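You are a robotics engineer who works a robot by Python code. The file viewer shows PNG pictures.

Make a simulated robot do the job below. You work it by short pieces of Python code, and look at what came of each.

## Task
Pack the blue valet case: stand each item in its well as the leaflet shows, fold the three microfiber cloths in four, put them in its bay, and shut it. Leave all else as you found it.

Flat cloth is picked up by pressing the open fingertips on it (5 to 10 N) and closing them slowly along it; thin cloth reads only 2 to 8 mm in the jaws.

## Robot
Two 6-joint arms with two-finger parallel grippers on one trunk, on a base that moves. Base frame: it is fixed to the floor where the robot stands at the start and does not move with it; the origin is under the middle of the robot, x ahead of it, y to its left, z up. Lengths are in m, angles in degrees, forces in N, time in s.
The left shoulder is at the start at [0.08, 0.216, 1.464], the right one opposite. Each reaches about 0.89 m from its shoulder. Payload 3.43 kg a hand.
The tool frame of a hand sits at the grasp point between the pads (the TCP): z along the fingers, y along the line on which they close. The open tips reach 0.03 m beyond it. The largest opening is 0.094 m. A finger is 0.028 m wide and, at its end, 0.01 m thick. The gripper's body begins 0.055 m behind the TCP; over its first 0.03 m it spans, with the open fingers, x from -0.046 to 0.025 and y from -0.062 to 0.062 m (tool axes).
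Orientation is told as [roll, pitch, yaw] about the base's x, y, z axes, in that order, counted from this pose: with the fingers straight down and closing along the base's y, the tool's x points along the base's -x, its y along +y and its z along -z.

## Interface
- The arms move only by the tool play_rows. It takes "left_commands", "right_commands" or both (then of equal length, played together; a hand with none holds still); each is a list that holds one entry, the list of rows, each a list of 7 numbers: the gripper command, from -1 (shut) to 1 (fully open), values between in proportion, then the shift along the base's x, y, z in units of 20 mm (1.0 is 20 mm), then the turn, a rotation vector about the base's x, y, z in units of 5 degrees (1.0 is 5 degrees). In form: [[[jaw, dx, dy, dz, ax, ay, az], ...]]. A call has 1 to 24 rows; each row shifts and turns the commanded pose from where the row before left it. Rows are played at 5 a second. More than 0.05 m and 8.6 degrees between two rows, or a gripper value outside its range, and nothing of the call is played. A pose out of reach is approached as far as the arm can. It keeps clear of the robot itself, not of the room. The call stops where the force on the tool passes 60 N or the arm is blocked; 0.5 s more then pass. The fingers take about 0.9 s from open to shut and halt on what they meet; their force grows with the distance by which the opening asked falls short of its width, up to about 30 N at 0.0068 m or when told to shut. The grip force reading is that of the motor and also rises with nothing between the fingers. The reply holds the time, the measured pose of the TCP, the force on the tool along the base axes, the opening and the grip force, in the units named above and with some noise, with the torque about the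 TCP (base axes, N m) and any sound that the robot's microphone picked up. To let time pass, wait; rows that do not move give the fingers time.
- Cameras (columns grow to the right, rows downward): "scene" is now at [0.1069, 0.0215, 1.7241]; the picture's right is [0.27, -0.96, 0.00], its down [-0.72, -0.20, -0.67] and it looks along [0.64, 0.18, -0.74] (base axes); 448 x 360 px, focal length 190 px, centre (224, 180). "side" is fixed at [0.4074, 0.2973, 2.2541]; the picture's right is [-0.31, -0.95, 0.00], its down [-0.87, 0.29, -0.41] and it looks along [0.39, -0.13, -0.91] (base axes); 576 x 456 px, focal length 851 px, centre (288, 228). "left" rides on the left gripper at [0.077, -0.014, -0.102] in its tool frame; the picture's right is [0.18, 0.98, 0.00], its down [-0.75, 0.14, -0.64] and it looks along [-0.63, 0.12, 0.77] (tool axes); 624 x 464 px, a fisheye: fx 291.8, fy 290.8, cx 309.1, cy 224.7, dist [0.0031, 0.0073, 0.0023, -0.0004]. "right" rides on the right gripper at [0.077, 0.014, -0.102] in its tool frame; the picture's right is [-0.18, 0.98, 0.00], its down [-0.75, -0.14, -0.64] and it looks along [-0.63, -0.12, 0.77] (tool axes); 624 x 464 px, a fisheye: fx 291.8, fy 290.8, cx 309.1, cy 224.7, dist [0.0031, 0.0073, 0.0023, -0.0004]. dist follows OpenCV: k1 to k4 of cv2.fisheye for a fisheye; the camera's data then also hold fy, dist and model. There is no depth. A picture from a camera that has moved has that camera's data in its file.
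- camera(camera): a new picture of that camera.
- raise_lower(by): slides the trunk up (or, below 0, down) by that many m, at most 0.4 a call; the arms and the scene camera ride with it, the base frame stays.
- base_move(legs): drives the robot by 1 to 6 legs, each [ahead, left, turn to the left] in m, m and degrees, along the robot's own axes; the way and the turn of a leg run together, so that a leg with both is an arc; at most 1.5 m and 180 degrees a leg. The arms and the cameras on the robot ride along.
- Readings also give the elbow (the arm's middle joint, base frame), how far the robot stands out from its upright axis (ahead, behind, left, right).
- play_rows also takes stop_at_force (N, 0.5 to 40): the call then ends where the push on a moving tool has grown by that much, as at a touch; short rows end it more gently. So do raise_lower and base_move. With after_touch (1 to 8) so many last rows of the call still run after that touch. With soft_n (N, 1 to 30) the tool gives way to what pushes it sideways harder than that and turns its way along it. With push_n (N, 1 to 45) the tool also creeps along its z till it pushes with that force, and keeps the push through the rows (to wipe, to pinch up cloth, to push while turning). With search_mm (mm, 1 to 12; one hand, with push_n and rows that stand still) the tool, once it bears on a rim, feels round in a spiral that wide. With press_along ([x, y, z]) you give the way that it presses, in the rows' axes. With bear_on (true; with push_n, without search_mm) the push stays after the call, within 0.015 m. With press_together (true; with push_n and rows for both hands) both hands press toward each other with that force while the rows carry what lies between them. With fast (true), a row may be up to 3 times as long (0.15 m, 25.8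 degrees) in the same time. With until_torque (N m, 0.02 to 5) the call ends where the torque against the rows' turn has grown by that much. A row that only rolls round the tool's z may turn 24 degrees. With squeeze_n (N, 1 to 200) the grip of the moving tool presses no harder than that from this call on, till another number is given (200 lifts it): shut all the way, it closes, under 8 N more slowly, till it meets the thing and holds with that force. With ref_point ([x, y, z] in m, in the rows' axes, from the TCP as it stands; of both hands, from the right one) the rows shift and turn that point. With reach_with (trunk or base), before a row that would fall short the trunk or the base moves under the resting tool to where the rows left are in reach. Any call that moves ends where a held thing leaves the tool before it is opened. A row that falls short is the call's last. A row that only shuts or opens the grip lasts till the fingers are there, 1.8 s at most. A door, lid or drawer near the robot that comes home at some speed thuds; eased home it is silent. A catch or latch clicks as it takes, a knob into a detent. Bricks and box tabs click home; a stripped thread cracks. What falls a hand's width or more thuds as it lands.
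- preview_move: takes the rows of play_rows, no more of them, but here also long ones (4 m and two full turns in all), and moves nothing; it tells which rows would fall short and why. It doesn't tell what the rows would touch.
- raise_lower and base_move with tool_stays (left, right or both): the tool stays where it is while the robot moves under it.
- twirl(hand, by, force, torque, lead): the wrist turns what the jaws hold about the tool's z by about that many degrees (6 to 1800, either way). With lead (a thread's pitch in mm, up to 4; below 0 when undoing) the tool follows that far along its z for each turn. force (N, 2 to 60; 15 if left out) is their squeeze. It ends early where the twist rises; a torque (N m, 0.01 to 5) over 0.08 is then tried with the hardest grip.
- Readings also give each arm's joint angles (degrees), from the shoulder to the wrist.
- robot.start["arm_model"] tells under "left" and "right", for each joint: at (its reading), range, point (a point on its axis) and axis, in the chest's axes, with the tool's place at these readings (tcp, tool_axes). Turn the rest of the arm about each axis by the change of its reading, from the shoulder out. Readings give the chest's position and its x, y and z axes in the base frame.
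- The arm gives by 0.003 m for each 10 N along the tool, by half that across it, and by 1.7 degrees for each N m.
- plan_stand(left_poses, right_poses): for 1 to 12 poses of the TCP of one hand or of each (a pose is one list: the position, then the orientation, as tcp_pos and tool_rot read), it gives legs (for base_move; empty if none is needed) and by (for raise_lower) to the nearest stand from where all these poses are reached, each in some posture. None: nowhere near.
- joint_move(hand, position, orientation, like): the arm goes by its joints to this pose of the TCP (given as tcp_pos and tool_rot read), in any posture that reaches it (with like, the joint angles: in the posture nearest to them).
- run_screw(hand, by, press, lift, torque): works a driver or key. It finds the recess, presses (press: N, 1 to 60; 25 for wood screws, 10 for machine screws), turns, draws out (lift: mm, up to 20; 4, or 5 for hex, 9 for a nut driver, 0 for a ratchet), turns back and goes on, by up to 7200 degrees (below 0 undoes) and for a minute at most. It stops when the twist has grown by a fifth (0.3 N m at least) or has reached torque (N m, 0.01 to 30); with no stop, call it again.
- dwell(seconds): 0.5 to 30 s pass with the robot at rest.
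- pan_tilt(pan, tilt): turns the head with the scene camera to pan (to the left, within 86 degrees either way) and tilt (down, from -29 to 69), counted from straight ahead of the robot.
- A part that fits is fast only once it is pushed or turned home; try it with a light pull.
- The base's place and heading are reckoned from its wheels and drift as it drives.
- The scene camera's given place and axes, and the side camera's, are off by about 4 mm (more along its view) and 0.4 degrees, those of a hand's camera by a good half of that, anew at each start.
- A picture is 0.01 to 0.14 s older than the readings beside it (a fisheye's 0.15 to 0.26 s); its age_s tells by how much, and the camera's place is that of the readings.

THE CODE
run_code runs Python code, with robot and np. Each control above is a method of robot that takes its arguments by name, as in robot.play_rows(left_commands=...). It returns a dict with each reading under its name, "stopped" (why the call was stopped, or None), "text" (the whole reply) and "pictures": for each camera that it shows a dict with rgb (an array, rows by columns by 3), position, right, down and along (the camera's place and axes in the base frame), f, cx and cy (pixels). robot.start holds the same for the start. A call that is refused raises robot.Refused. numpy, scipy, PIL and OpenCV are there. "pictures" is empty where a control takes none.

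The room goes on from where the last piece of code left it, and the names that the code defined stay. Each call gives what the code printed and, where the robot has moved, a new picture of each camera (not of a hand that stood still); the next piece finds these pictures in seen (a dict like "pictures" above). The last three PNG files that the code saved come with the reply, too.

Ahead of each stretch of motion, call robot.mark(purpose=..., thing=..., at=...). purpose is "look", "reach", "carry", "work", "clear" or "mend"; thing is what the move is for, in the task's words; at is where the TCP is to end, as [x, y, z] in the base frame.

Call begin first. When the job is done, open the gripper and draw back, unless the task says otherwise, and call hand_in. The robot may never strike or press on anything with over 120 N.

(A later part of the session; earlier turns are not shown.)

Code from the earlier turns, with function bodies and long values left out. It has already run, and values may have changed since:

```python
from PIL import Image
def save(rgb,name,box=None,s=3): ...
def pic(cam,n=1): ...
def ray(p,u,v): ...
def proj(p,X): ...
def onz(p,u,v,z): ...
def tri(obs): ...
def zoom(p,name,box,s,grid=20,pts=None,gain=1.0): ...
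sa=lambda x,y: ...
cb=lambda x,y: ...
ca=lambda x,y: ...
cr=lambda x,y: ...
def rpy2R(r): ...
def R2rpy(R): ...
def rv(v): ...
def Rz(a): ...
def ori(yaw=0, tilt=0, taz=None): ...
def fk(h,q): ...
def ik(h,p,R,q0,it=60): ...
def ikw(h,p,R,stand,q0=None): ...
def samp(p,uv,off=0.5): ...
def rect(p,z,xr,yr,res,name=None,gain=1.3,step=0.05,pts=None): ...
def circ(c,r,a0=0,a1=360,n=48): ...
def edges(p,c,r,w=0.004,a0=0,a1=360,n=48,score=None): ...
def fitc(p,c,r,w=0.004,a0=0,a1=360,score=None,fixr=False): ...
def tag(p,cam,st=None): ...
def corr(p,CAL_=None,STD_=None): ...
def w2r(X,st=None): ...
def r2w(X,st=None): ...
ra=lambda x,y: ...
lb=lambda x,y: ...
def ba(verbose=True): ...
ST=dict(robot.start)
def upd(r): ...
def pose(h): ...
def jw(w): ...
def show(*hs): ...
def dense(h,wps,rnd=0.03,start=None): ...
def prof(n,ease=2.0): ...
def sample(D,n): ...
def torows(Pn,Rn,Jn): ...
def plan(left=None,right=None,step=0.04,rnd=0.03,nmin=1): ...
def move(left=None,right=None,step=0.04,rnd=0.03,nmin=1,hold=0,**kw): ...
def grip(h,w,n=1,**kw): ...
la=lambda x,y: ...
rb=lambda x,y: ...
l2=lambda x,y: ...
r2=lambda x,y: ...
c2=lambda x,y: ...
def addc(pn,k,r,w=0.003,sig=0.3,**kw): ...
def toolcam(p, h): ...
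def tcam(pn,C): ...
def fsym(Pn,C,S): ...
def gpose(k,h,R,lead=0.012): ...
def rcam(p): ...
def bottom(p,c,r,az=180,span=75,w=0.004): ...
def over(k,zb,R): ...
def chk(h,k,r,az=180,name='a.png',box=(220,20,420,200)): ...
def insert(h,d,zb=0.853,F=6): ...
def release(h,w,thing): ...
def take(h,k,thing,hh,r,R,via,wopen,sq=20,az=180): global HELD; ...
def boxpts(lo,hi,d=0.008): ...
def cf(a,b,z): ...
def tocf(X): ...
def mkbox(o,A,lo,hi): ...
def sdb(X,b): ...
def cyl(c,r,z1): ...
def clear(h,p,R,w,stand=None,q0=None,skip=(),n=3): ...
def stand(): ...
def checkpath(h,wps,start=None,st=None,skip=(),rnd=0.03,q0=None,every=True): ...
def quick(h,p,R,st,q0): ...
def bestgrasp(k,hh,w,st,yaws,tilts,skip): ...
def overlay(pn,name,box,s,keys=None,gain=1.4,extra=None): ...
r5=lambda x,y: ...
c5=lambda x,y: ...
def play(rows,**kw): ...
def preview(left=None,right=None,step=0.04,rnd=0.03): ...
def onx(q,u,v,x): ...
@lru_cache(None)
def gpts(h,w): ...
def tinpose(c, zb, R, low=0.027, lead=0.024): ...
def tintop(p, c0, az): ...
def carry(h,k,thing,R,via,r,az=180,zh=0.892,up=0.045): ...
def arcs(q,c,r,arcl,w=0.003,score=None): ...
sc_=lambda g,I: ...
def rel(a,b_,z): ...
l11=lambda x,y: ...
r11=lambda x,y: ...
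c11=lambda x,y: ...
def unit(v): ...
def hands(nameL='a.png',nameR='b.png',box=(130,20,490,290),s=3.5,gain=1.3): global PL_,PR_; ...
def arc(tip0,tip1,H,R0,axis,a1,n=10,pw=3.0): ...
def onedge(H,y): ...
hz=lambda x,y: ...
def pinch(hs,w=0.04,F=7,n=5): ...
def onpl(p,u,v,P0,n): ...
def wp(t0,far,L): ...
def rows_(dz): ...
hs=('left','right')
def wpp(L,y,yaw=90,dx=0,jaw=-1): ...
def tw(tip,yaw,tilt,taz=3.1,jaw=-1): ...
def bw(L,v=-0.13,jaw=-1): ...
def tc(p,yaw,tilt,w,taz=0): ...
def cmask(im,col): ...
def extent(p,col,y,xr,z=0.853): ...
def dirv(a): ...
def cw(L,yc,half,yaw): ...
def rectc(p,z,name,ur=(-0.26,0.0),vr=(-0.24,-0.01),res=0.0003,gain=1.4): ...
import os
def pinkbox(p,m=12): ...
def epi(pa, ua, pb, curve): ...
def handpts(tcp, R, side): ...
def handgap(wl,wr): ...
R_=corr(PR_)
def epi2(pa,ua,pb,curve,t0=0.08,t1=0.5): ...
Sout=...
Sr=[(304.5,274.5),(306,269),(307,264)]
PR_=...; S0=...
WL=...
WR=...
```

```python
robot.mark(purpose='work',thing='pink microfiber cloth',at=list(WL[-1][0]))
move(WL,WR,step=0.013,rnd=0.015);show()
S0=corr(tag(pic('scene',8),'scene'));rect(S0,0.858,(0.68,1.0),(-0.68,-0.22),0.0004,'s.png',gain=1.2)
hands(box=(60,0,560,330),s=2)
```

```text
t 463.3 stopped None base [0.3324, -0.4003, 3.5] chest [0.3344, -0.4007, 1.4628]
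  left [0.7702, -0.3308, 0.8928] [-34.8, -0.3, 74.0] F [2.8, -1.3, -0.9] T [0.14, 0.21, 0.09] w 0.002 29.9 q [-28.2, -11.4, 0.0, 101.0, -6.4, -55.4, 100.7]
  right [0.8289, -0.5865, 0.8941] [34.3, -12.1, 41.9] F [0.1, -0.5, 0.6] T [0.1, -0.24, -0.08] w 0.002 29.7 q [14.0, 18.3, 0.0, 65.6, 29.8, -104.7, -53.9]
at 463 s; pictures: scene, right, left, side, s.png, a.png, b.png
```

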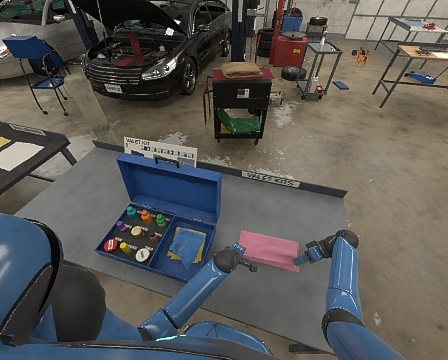

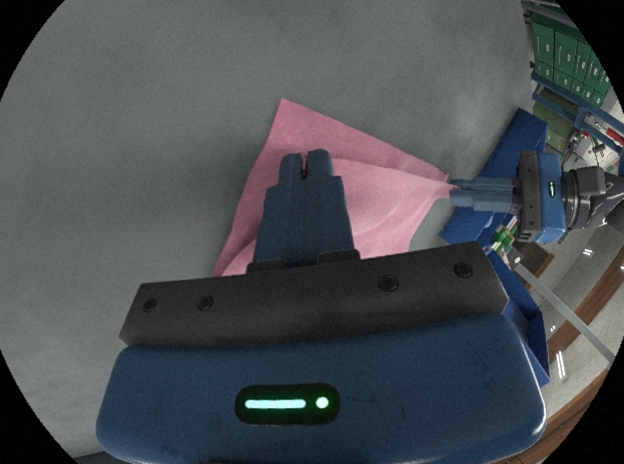

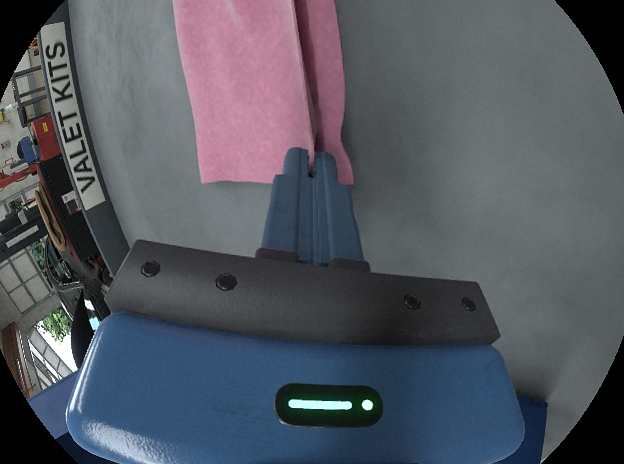

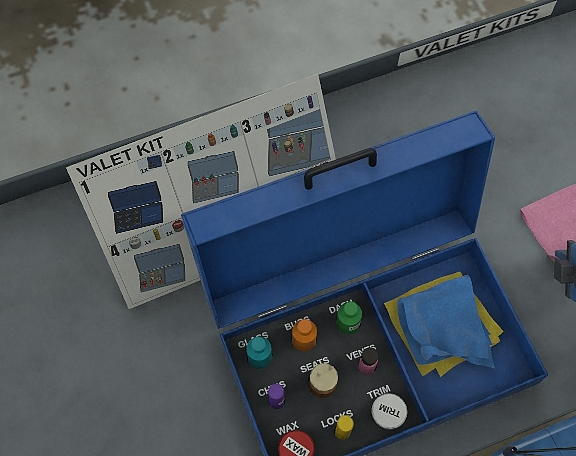

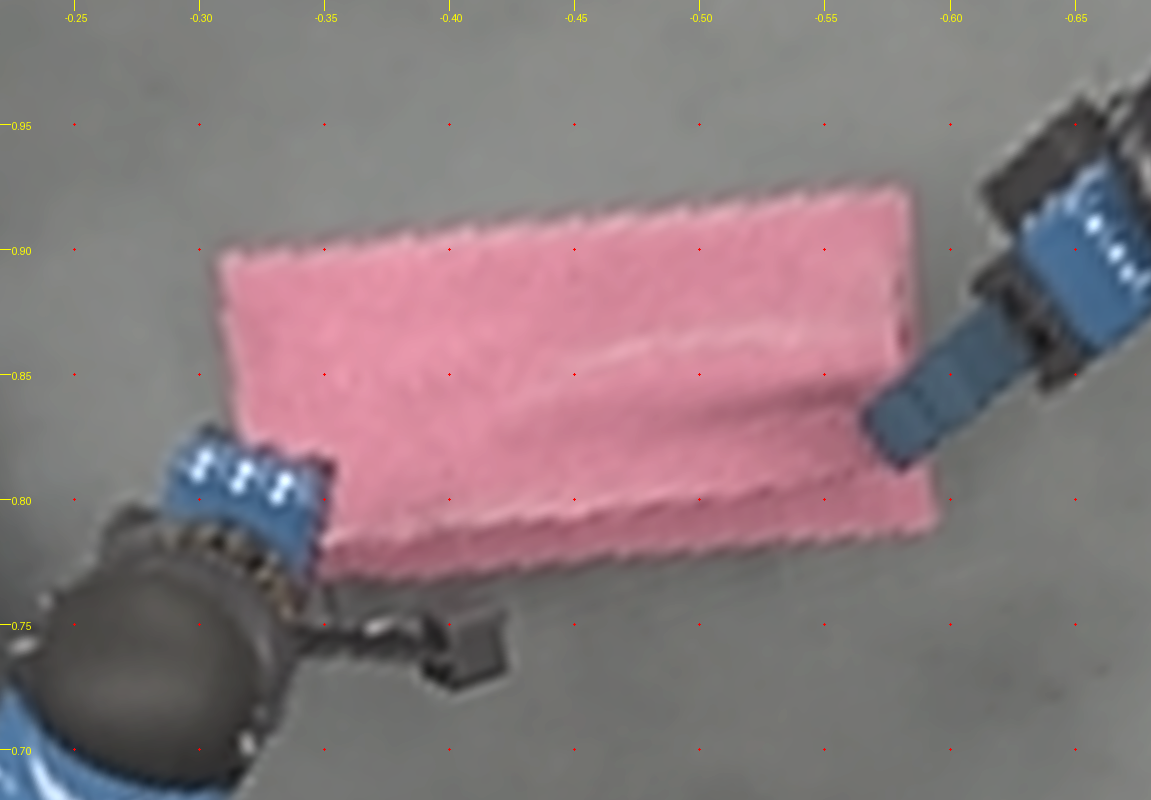

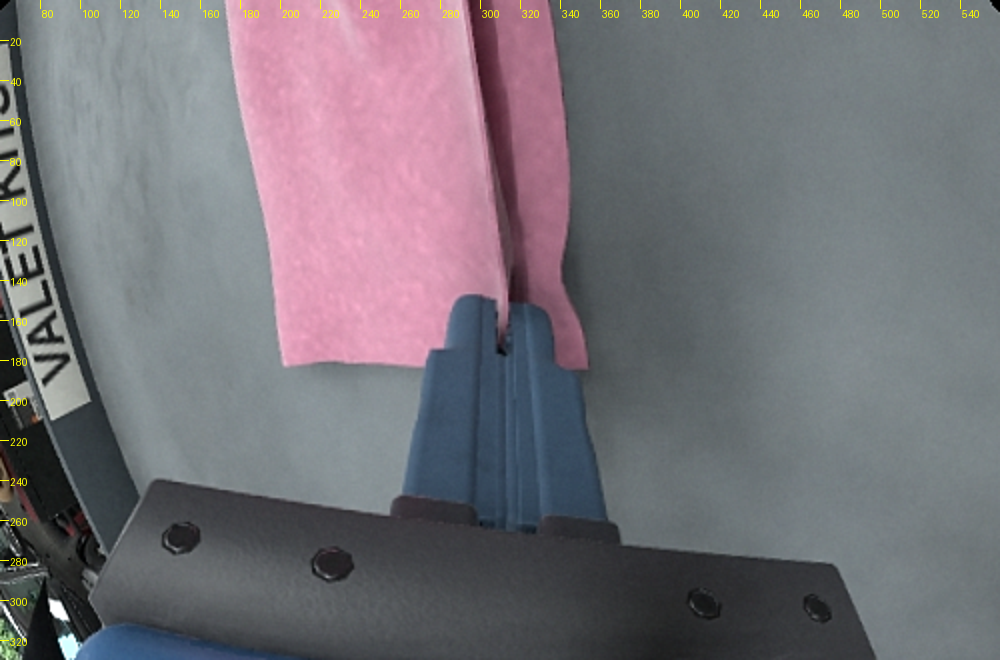

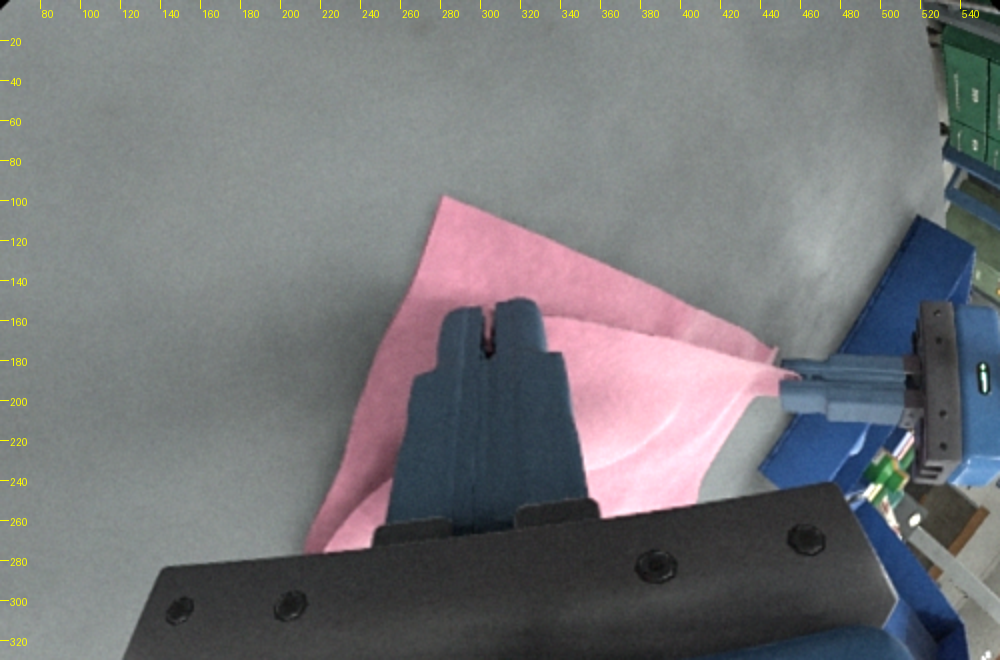

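```python
move([tw((0.781,-0.3355,0.868),74,35,-16)],[tw((0.813,-0.572,0.870),46,36,115)],step=0.01)
j=jw(0.015)
robot.mark(purpose='clear',thing='pink microfiber cloth',at=[0.80,-0.68,0.99])
play({h:[[j,0,0,0,0,0,0]] for h in hs})
WL=[tw((0.752,-0.328,0.876),74,35,-16,j),tw((0.748,-0.335,0.915),62,26,-16,jw(0.025)),tw((0.79,-0.39,0.95),32,10,-10,jw(0.045)),tw((0.835,-0.44,0.945),10,0,0,jw(0.058))]
WR=[tw((0.812,-0.604,0.879),46,36,115,j),tw((0.81,-0.635,0.915),42,26,112,jw(0.02)),tw((0.805,-0.665,0.945),35,12,100,jw(0.03)),tw((0.80,-0.685,0.96),30,3,60,jw(0.04))]
checkpath('left',WL);print([round(float(handgap(a,b)),3) for a,b in zip(WL,WR)])
if preview(WL,WR,step=0.022,rnd=0.012):
    move(WL,WR,step=0.022,rnd=0.012);show()
    S0=corr(tag(pic('scene',6),'scene'));rect(S0,0.858,(0.68,1.0),(-0.68,-0.22),0.0004,'s.png',gain=1.2)
    PL_=tag(pic('left',3),'left');PR_=tag(pic('right',3),'right')
    rect(corr(PL_),0.858,(0.68,1.0),(-0.68,-0.22),0.0004,'a.png',gain=1.3)
```

```text
n 21 max ik err 0.0001 end q [ -34.   25.    0.   77.    0. -102.   41.] max|q6| 102.0 max dq 5.0
   ((0.005, 'fing', 'table'), 0, array([ 0.764, -0.33 ,  0.893]), array([-28., -12.,   0., 102.,  -6., -55., 101.]), np.float64(0.0))
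[0.241, 0.235, 0.156, 0.108]
every row is in reach
t 469.8 stopped None base [0.3323, -0.4003, 3.5] chest [0.3343, -0.4008, 1.4628]
  left [0.8345, -0.44, 0.9749] [0.1, 0.0, 10.1] F [1.3, 0.8, -1.4] T [0.11, 0.43, 0.04] w 0.059 0.0 q [-34.3, 25.0, 0.0, 77.1, 0.0, -102.1, 41.0]
  right [0.7998, -0.6861, 0.9895] [1.6, -2.6, 29.8] F [-0.8, -0.8, 0.4] T [0.17, -0.13, 0.09] w 0.039 0.1 q [16.3, 5.3, 0.0, 107.5, 3.2, -112.0, -41.5]
at 470 s; pictures: scene, right, left, side, s.png, a.png
```

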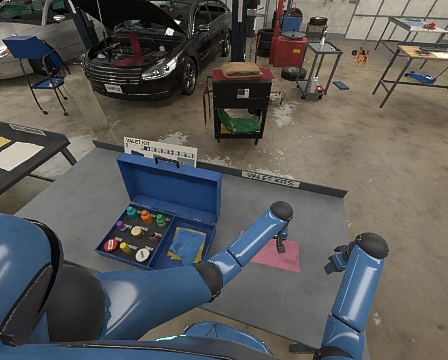

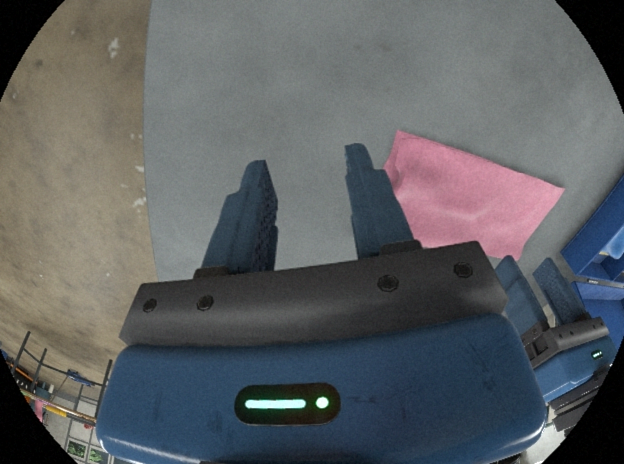

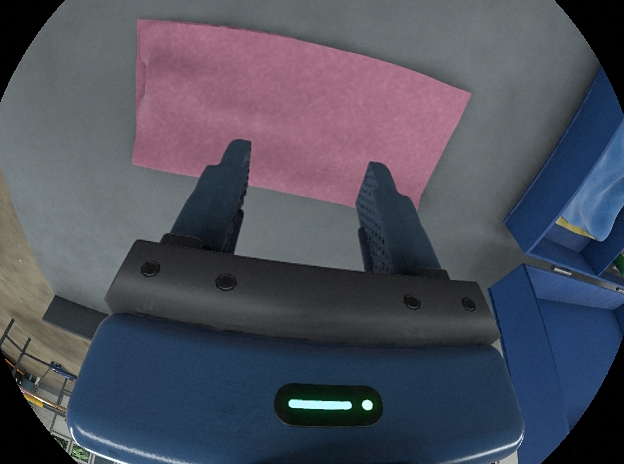

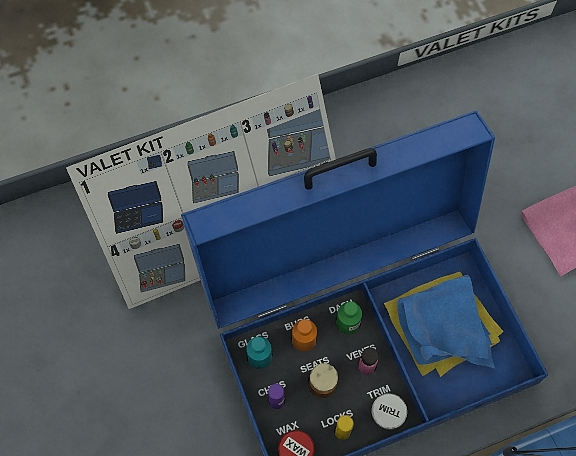

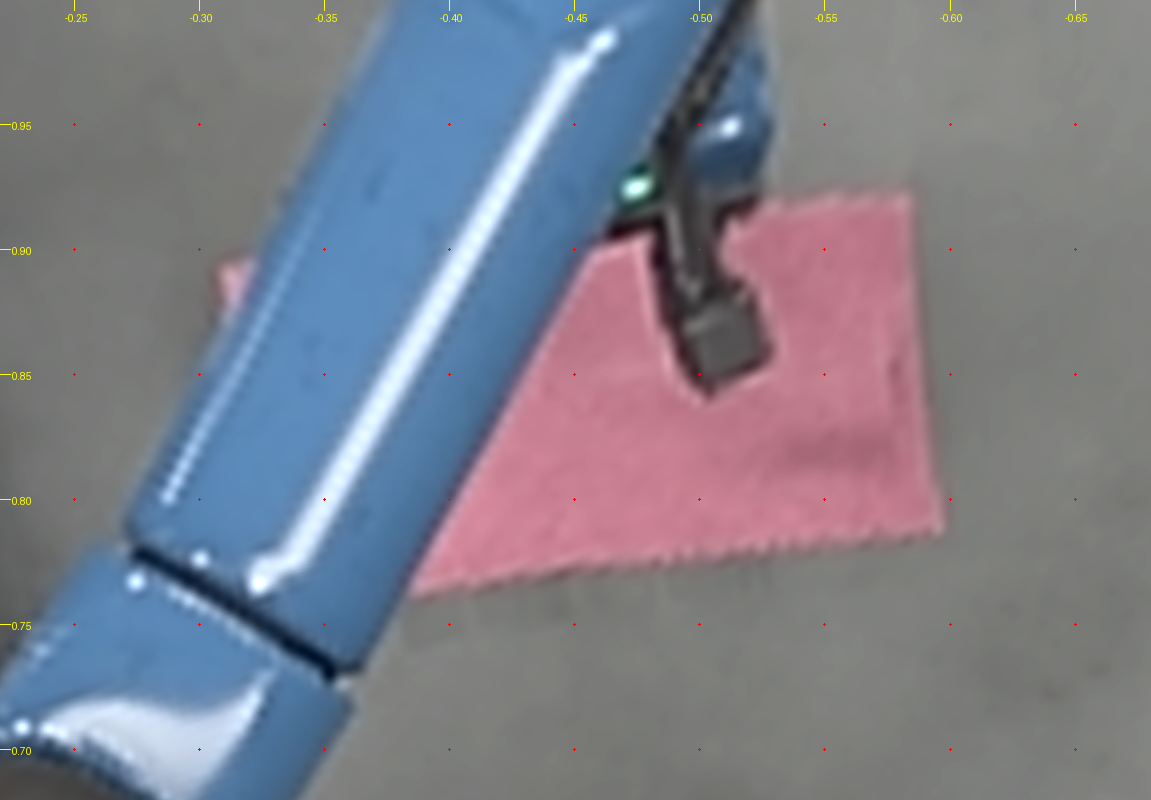

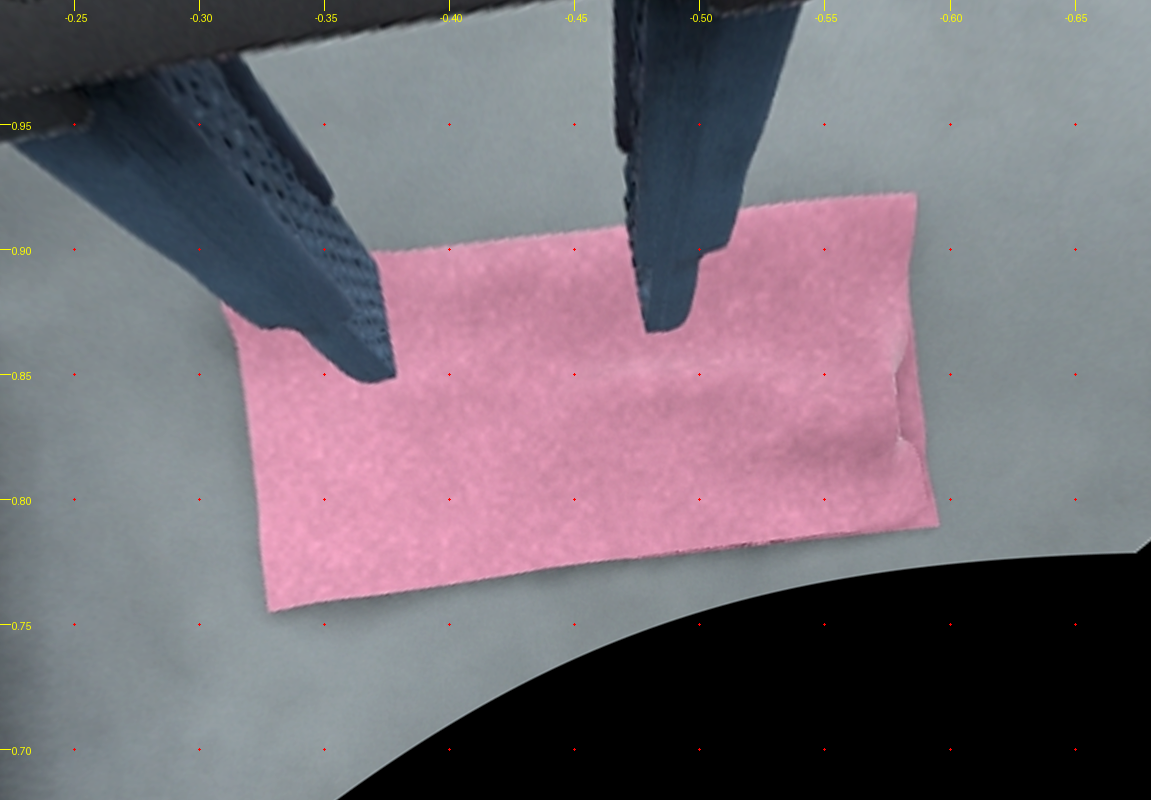

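```python
D0=corr(tag(pic('side',16),'side'));S0=corr(tag(pic('scene',16),'scene'))
i1=rectc(S0,0.872,'t1.png',gain=1.3);i2=rectc(D0,0.872,'t2.png')
im=Image.new('RGB',(i1.width*2,i1.height));im.paste(i1,(0,0));im.paste(i2,(i1.width,0));im.save('e.png');os.remove('t1.png');os.remove('t2.png')
PL2=tag(pic('left',8),'left');zoom(PL2,'a.png',(524,120,624,270),7,gain=1.6)
PR2=tag(pic('right',8),'right');zoom(PR2,'b.png',(554,180,624,290),9,gain=1.4)
```

```text
at 470 s; pictures: e.png, a.png, b.png
```

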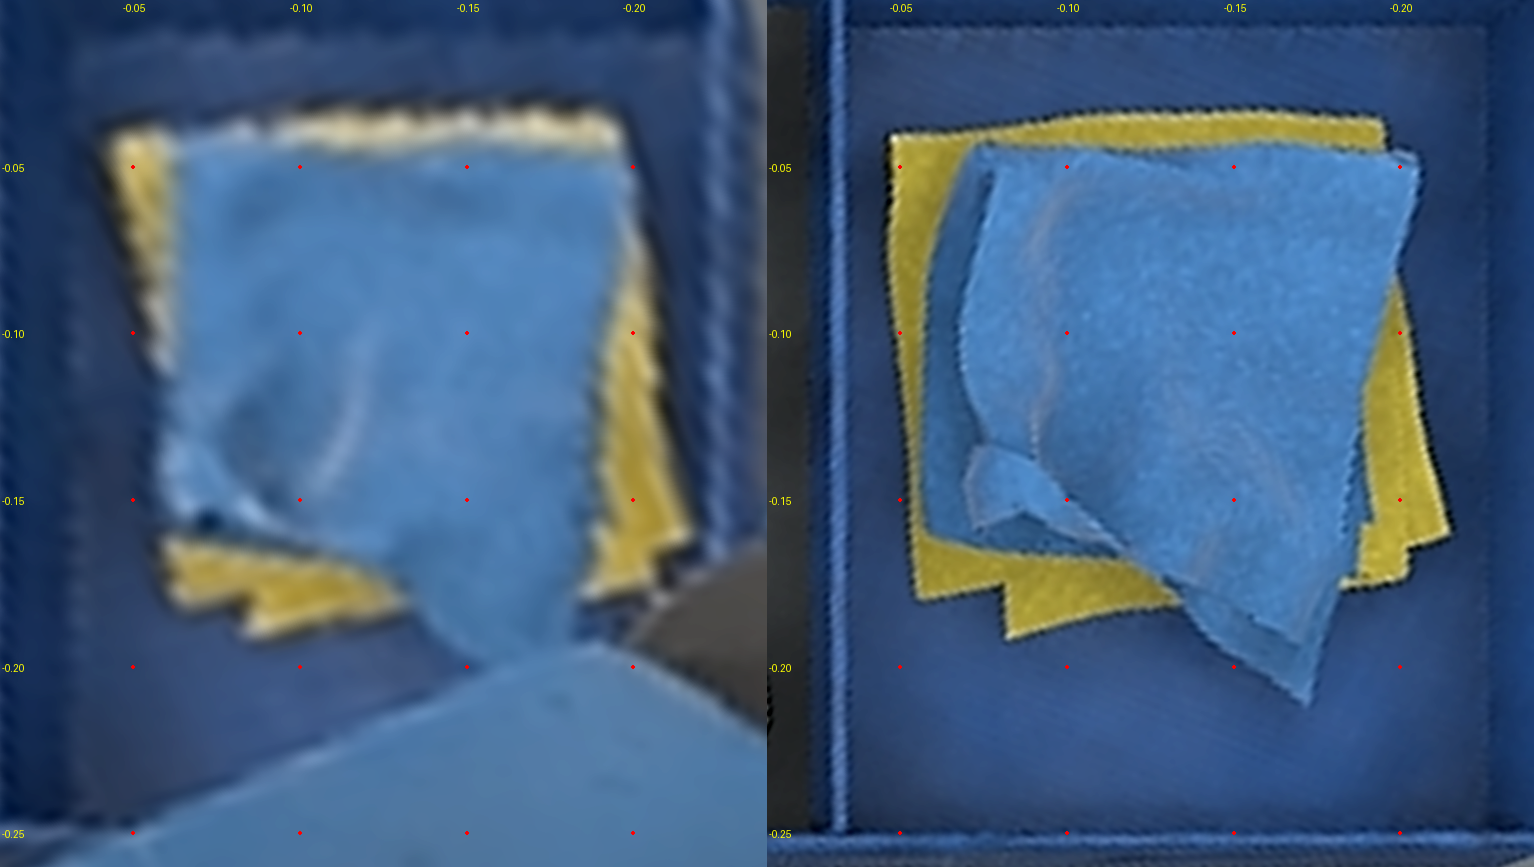

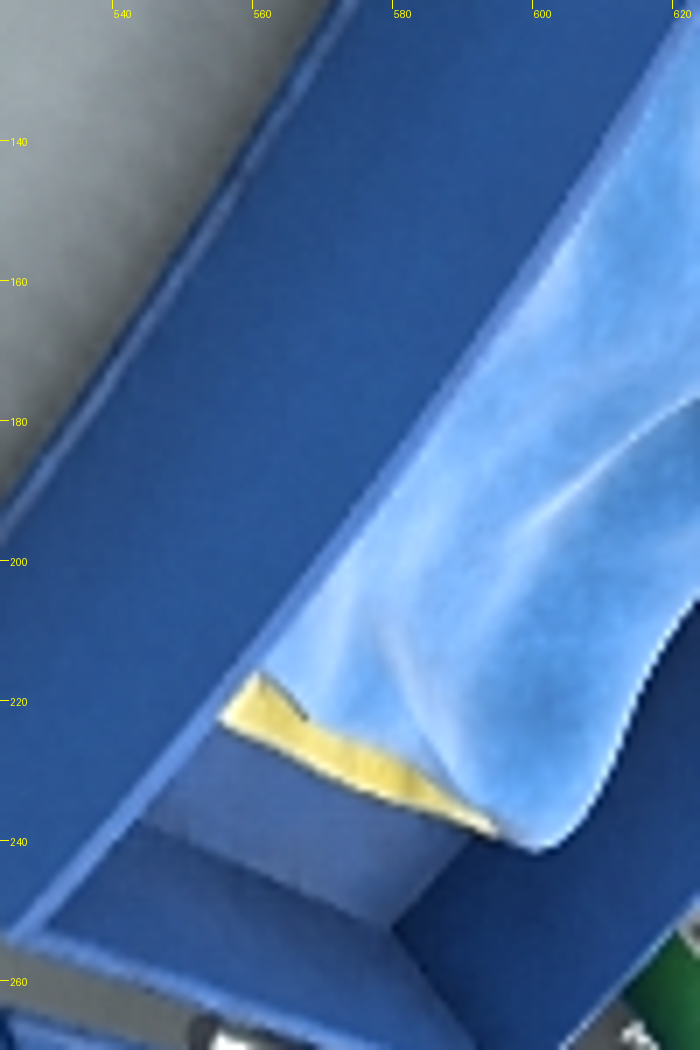

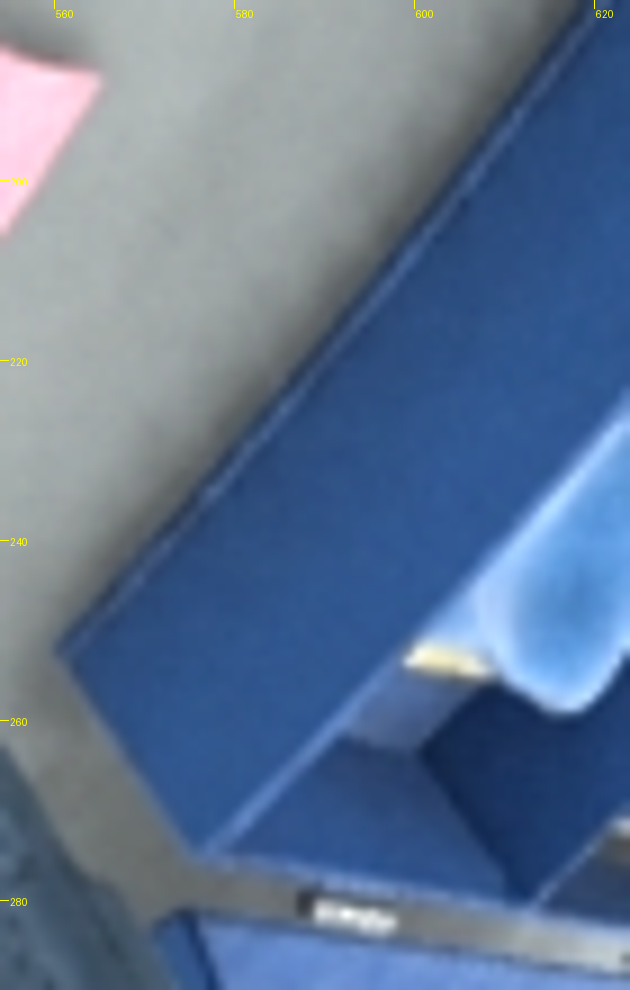

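```python
tgt=np.array([0.840,-0.4545,0.888])
WL=[tc((0.8395,-0.452,0.93),7,0,0.058),tc(tgt,6.6,0,0.058)]
if preview(WL):
    robot.mark(purpose='reach',thing='pink microfiber cloth',at=list(tgt))
    move(WL,step=0.025)
    r=play({'left':[[jw(0.058),0,0,0,0,0,0]]*4},push_n=8);show('left')
    if ST['left_tcp_pos'][2]<0.8835:
        r=play({'left':[[jw(w),0,0,0,0,0,0] for w in (0.046,0.034,0.022)]+[[-1,0,0,0,0,0,0]]*2});show('left')
    PL_=tag(pic('left',3),'left');zoom(PL_,'b.png',(60,0,560,300),2.3,gain=1.3)
    rect(corr(PL_),0.857,(0.72,0.96),(-0.63,-0.28),0.0003,'a.png',gain=1.3)
```

```text
every row is in reach
t 472.6 stopped None base [0.3323, -0.4003, 3.5] chest [0.333, -0.4008, 1.4629]
  left [0.8406, -0.4551, 0.8813] [0.0, -0.1, 6.6] F [-0.6, 1.3, 8.7] T [-0.04, 0.32, 0.2] w 0.0578 0.1 q [-35.3, 29.1, 0.0, 53.4, 0.0, -82.5, 38.6]
t 475.8 stopped None base [0.3323, -0.4003, 3.5] chest [0.3334, -0.4003, 1.4628]
  left [0.8404, -0.4549, 0.8814] [-0.1, -0.3, 6.7] F [2.9, 1.8, 6.4] T [0.01, 0.5, 0.07] w 0.0105 26.9 q [-35.4, 28.8, 0.0, 54.0, -0.1, -82.5, 38.7]
at 476 s; pictures: scene, left, side, b.png, a.png
```

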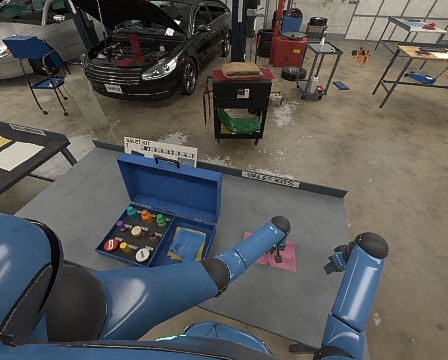

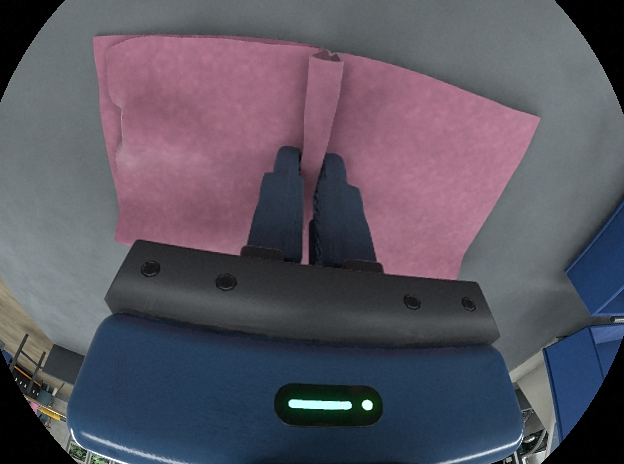

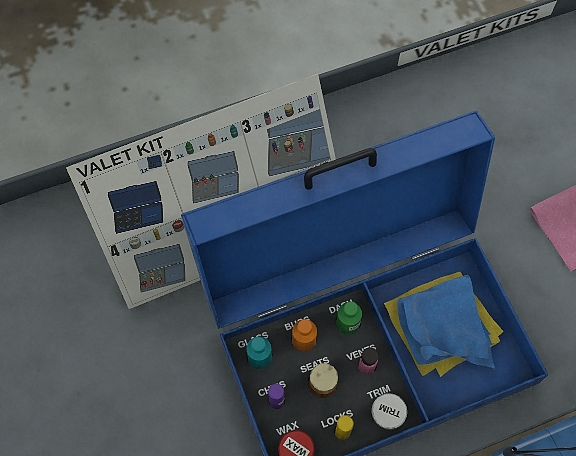

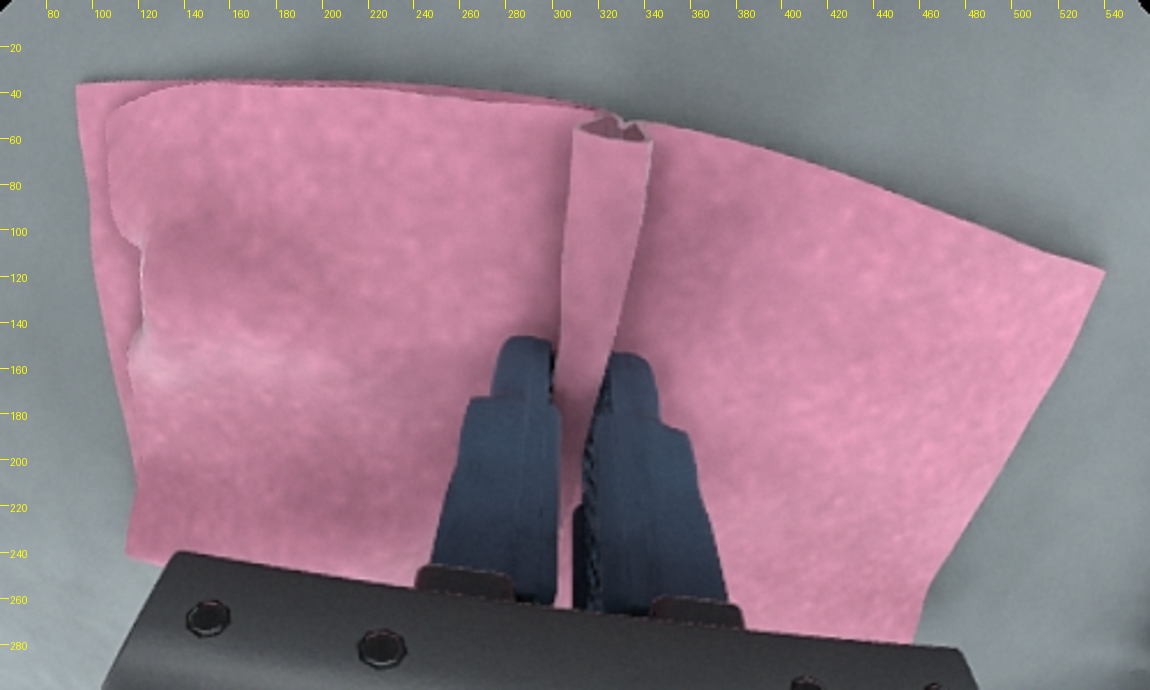

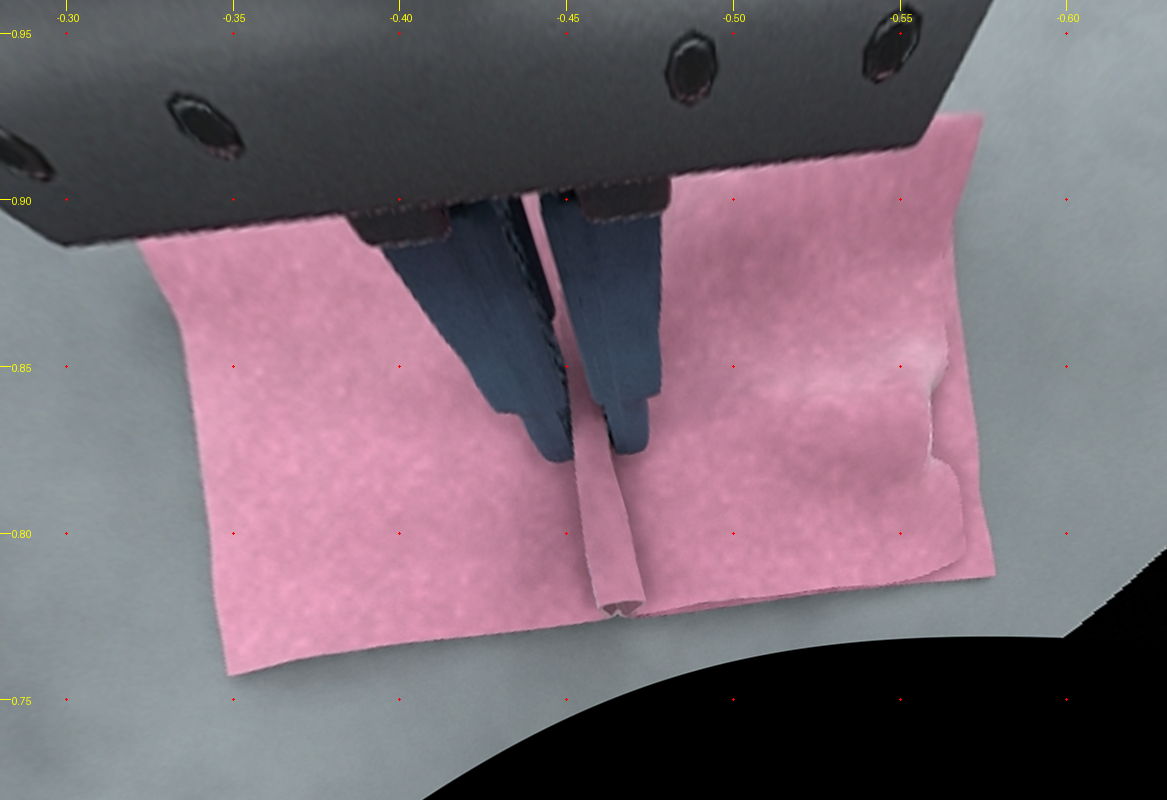

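```python
robot.mark(purpose='mend',thing='pink microfiber cloth',at=[0.8395,-0.4495,0.8815])
ey=np.array([-np.sin(np.radians(6.6)),np.cos(np.radians(6.6)),0]);d=ey*0.005/0.02
play({'left':[[jw(0.016),0,0,0.2,0,0,0],[jw(0.05),d[0],d[1],0.15,0,0,0],[jw(0.05),0,0,0,0,0,0]]});show('left')
PL_=tag(pic('left',3),'left');zoom(PL_,'b.png',(60,0,560,300),2.3,gain=1.3)
rect(corr(PL_),0.857,(0.72,0.96),(-0.63,-0.28),0.0003,'a.png',gain=1.3)
```

```text
t 476.6 stopped None base [0.3323, -0.4003, 3.5] chest [0.3338, -0.4004, 1.4628]
  left [0.8384, -0.4496, 0.8849] [-0.1, -0.3, 6.7] F [2.0, 1.4, 0.1] T [0.01, 0.31, -0.06] w 0.0495 0.0 q [-35.0, 27.5, 0.0, 56.8, -0.1, -84.0, 38.3]
at 477 s; pictures: scene, left, side, b.png, a.png
```

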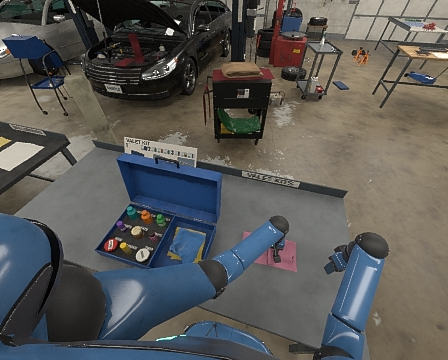

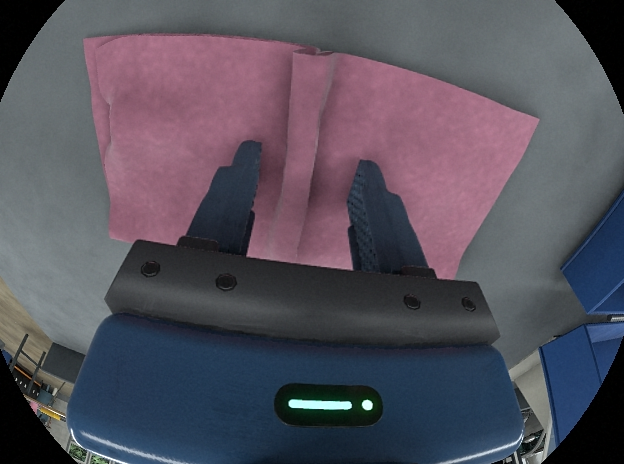

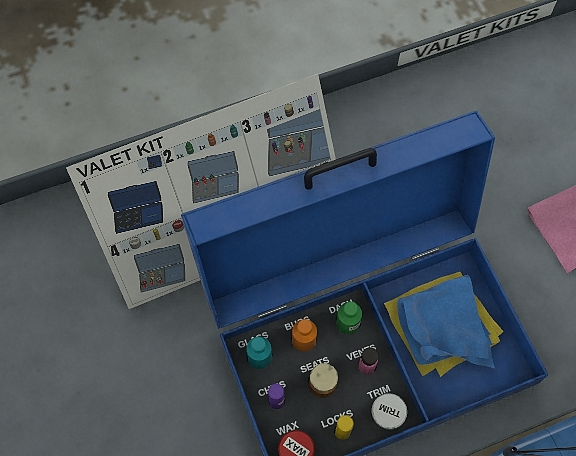

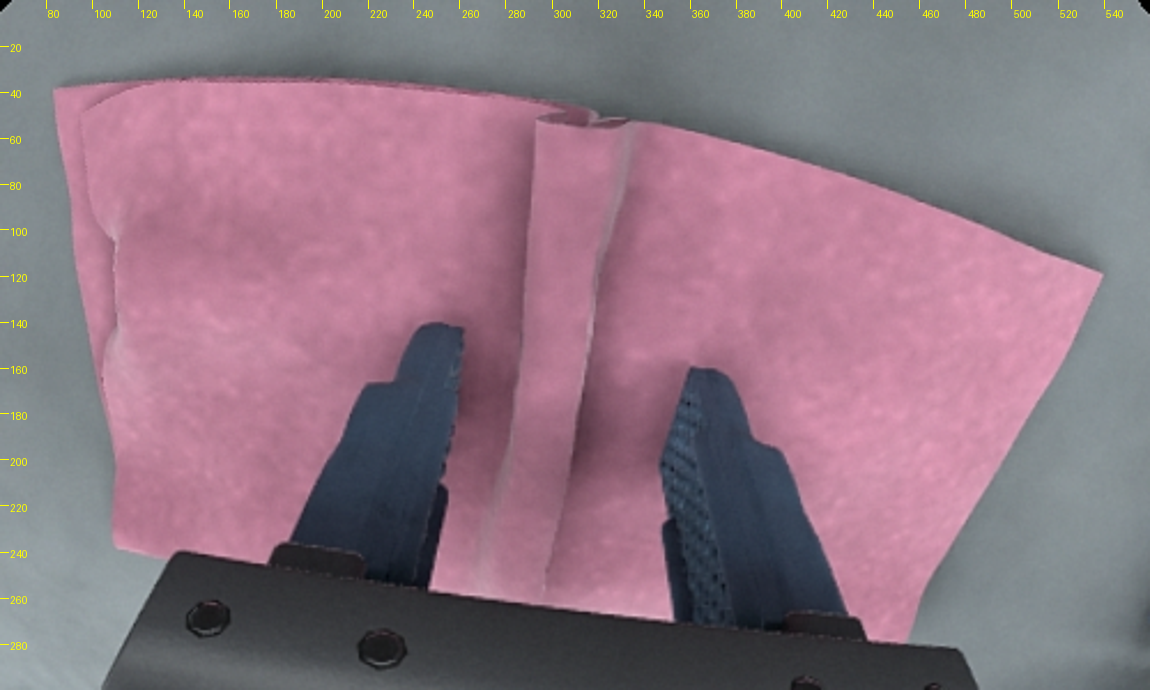

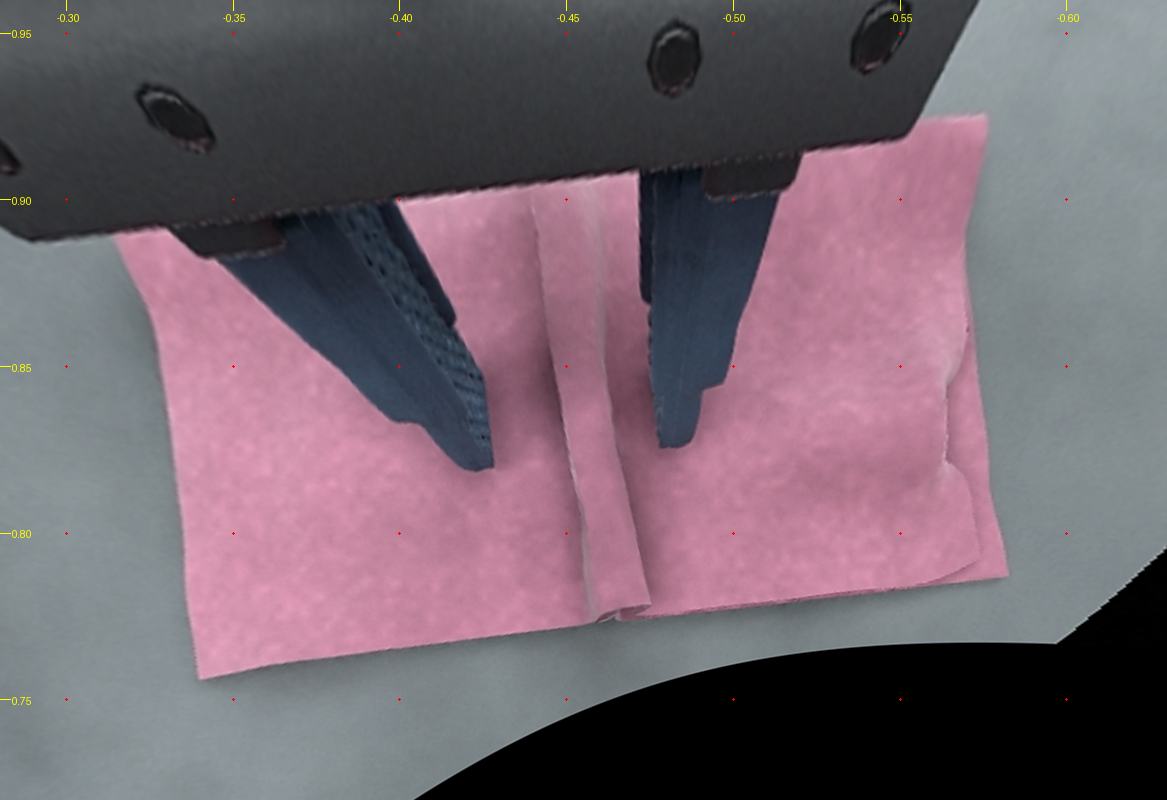

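```python
r=play({'left':[[jw(0.05),0,0,0,0,0,0]]*3},push_n=8);show('left')
if ST['left_tcp_pos'][2]<0.8835:
    r=play({'left':[[jw(w),0,0,0,0,0,0] for w in (0.036,0.022)]+[[-1,0,0,0,0,0,0]]*2});show('left')
PL_=tag(pic('left',3),'left');zoom(PL_,'b.png',(60,0,560,300),2.3,gain=1.3)
rect(corr(PL_),0.857,(0.72,0.96),(-0.63,-0.28),0.0003,'a.png',gain=1.3)
```

```text
t 477.4 stopped None base [0.3323, -0.4003, 3.5] chest [0.3329, -0.4008, 1.4629]
  left [0.8392, -0.4498, 0.8814] [-0.1, -0.4, 6.7] F [2.9, 0.8, 8.2] T [-0.17, 0.43, -0.07] w 0.0495 0.1 q [-34.9, 27.9, 0.0, 55.3, -0.2, -83.0, 38.3]
t 484.4 stopped None base [0.3323, -0.4003, 3.5] chest [0.3335, -0.4008, 1.4628]
  left [0.8398, -0.45, 0.8814] [-0.3, -0.4, 6.6] F [4.1, 1.2, 7.5] T [-0.17, 0.57, 0.09] w 0.0073 16.5 q [-34.9, 27.9, 0.0, 55.5, 0.0, -82.9, 38.1]
at 484 s; pictures: scene, left, side, b.png, a.png
```

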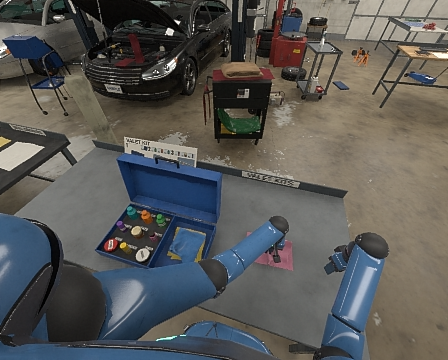

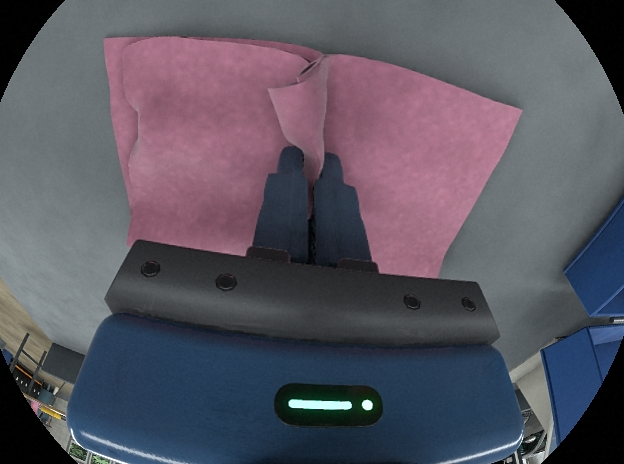

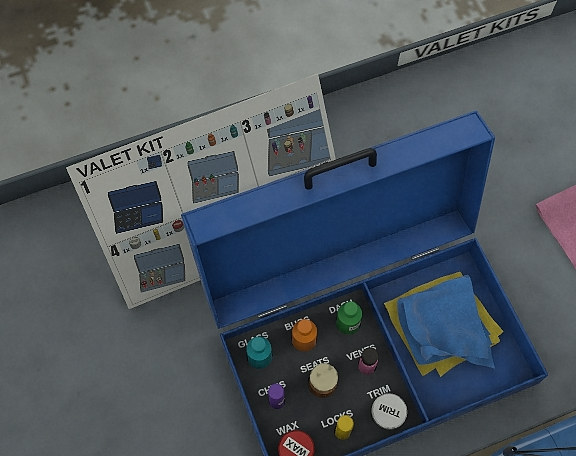

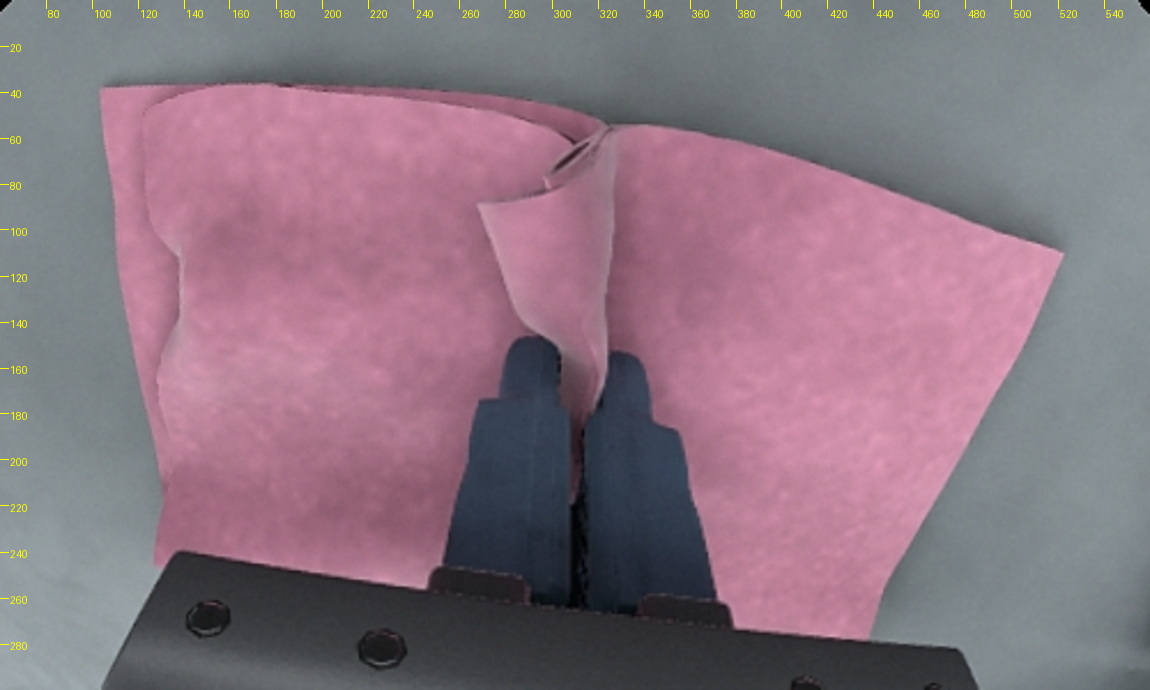

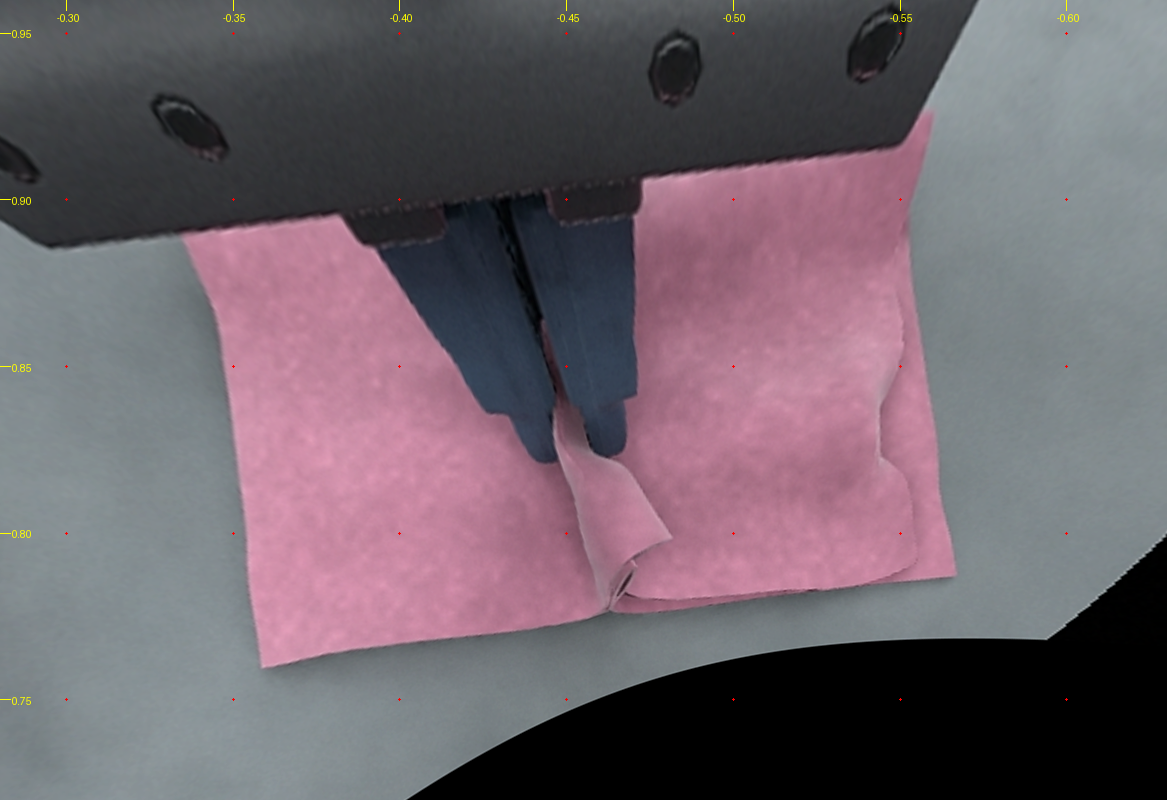

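```python
robot.mark(purpose='carry',thing='pink microfiber cloth',at=[0.84,-0.45,0.895])
play({'left':[[-1,0,0,0.3,0,0,0],[-1,0,0,0.3,0,0,0],[-1,0,0,0,0,0,0]]});show('left')
PL_=tag(pic('left',3),'left');zoom(PL_,'b.png',(200,20,420,280),4,gain=1.3)
```

```text
t 485.1 stopped None base [0.3323, -0.4003, 3.5] chest [0.3342, -0.4007, 1.4627]
  left [0.8392, -0.4488, 0.8898] [-0.2, -0.3, 6.6] F [0.7, -1.2, 0.1] T [0.13, 0.24, 0.14] w 0.007 14.6 q [-34.8, 27.2, 0.0, 58.2, 0.0, -85.0, 38.1]
at 485 s; pictures: scene, left, side, b.png
```

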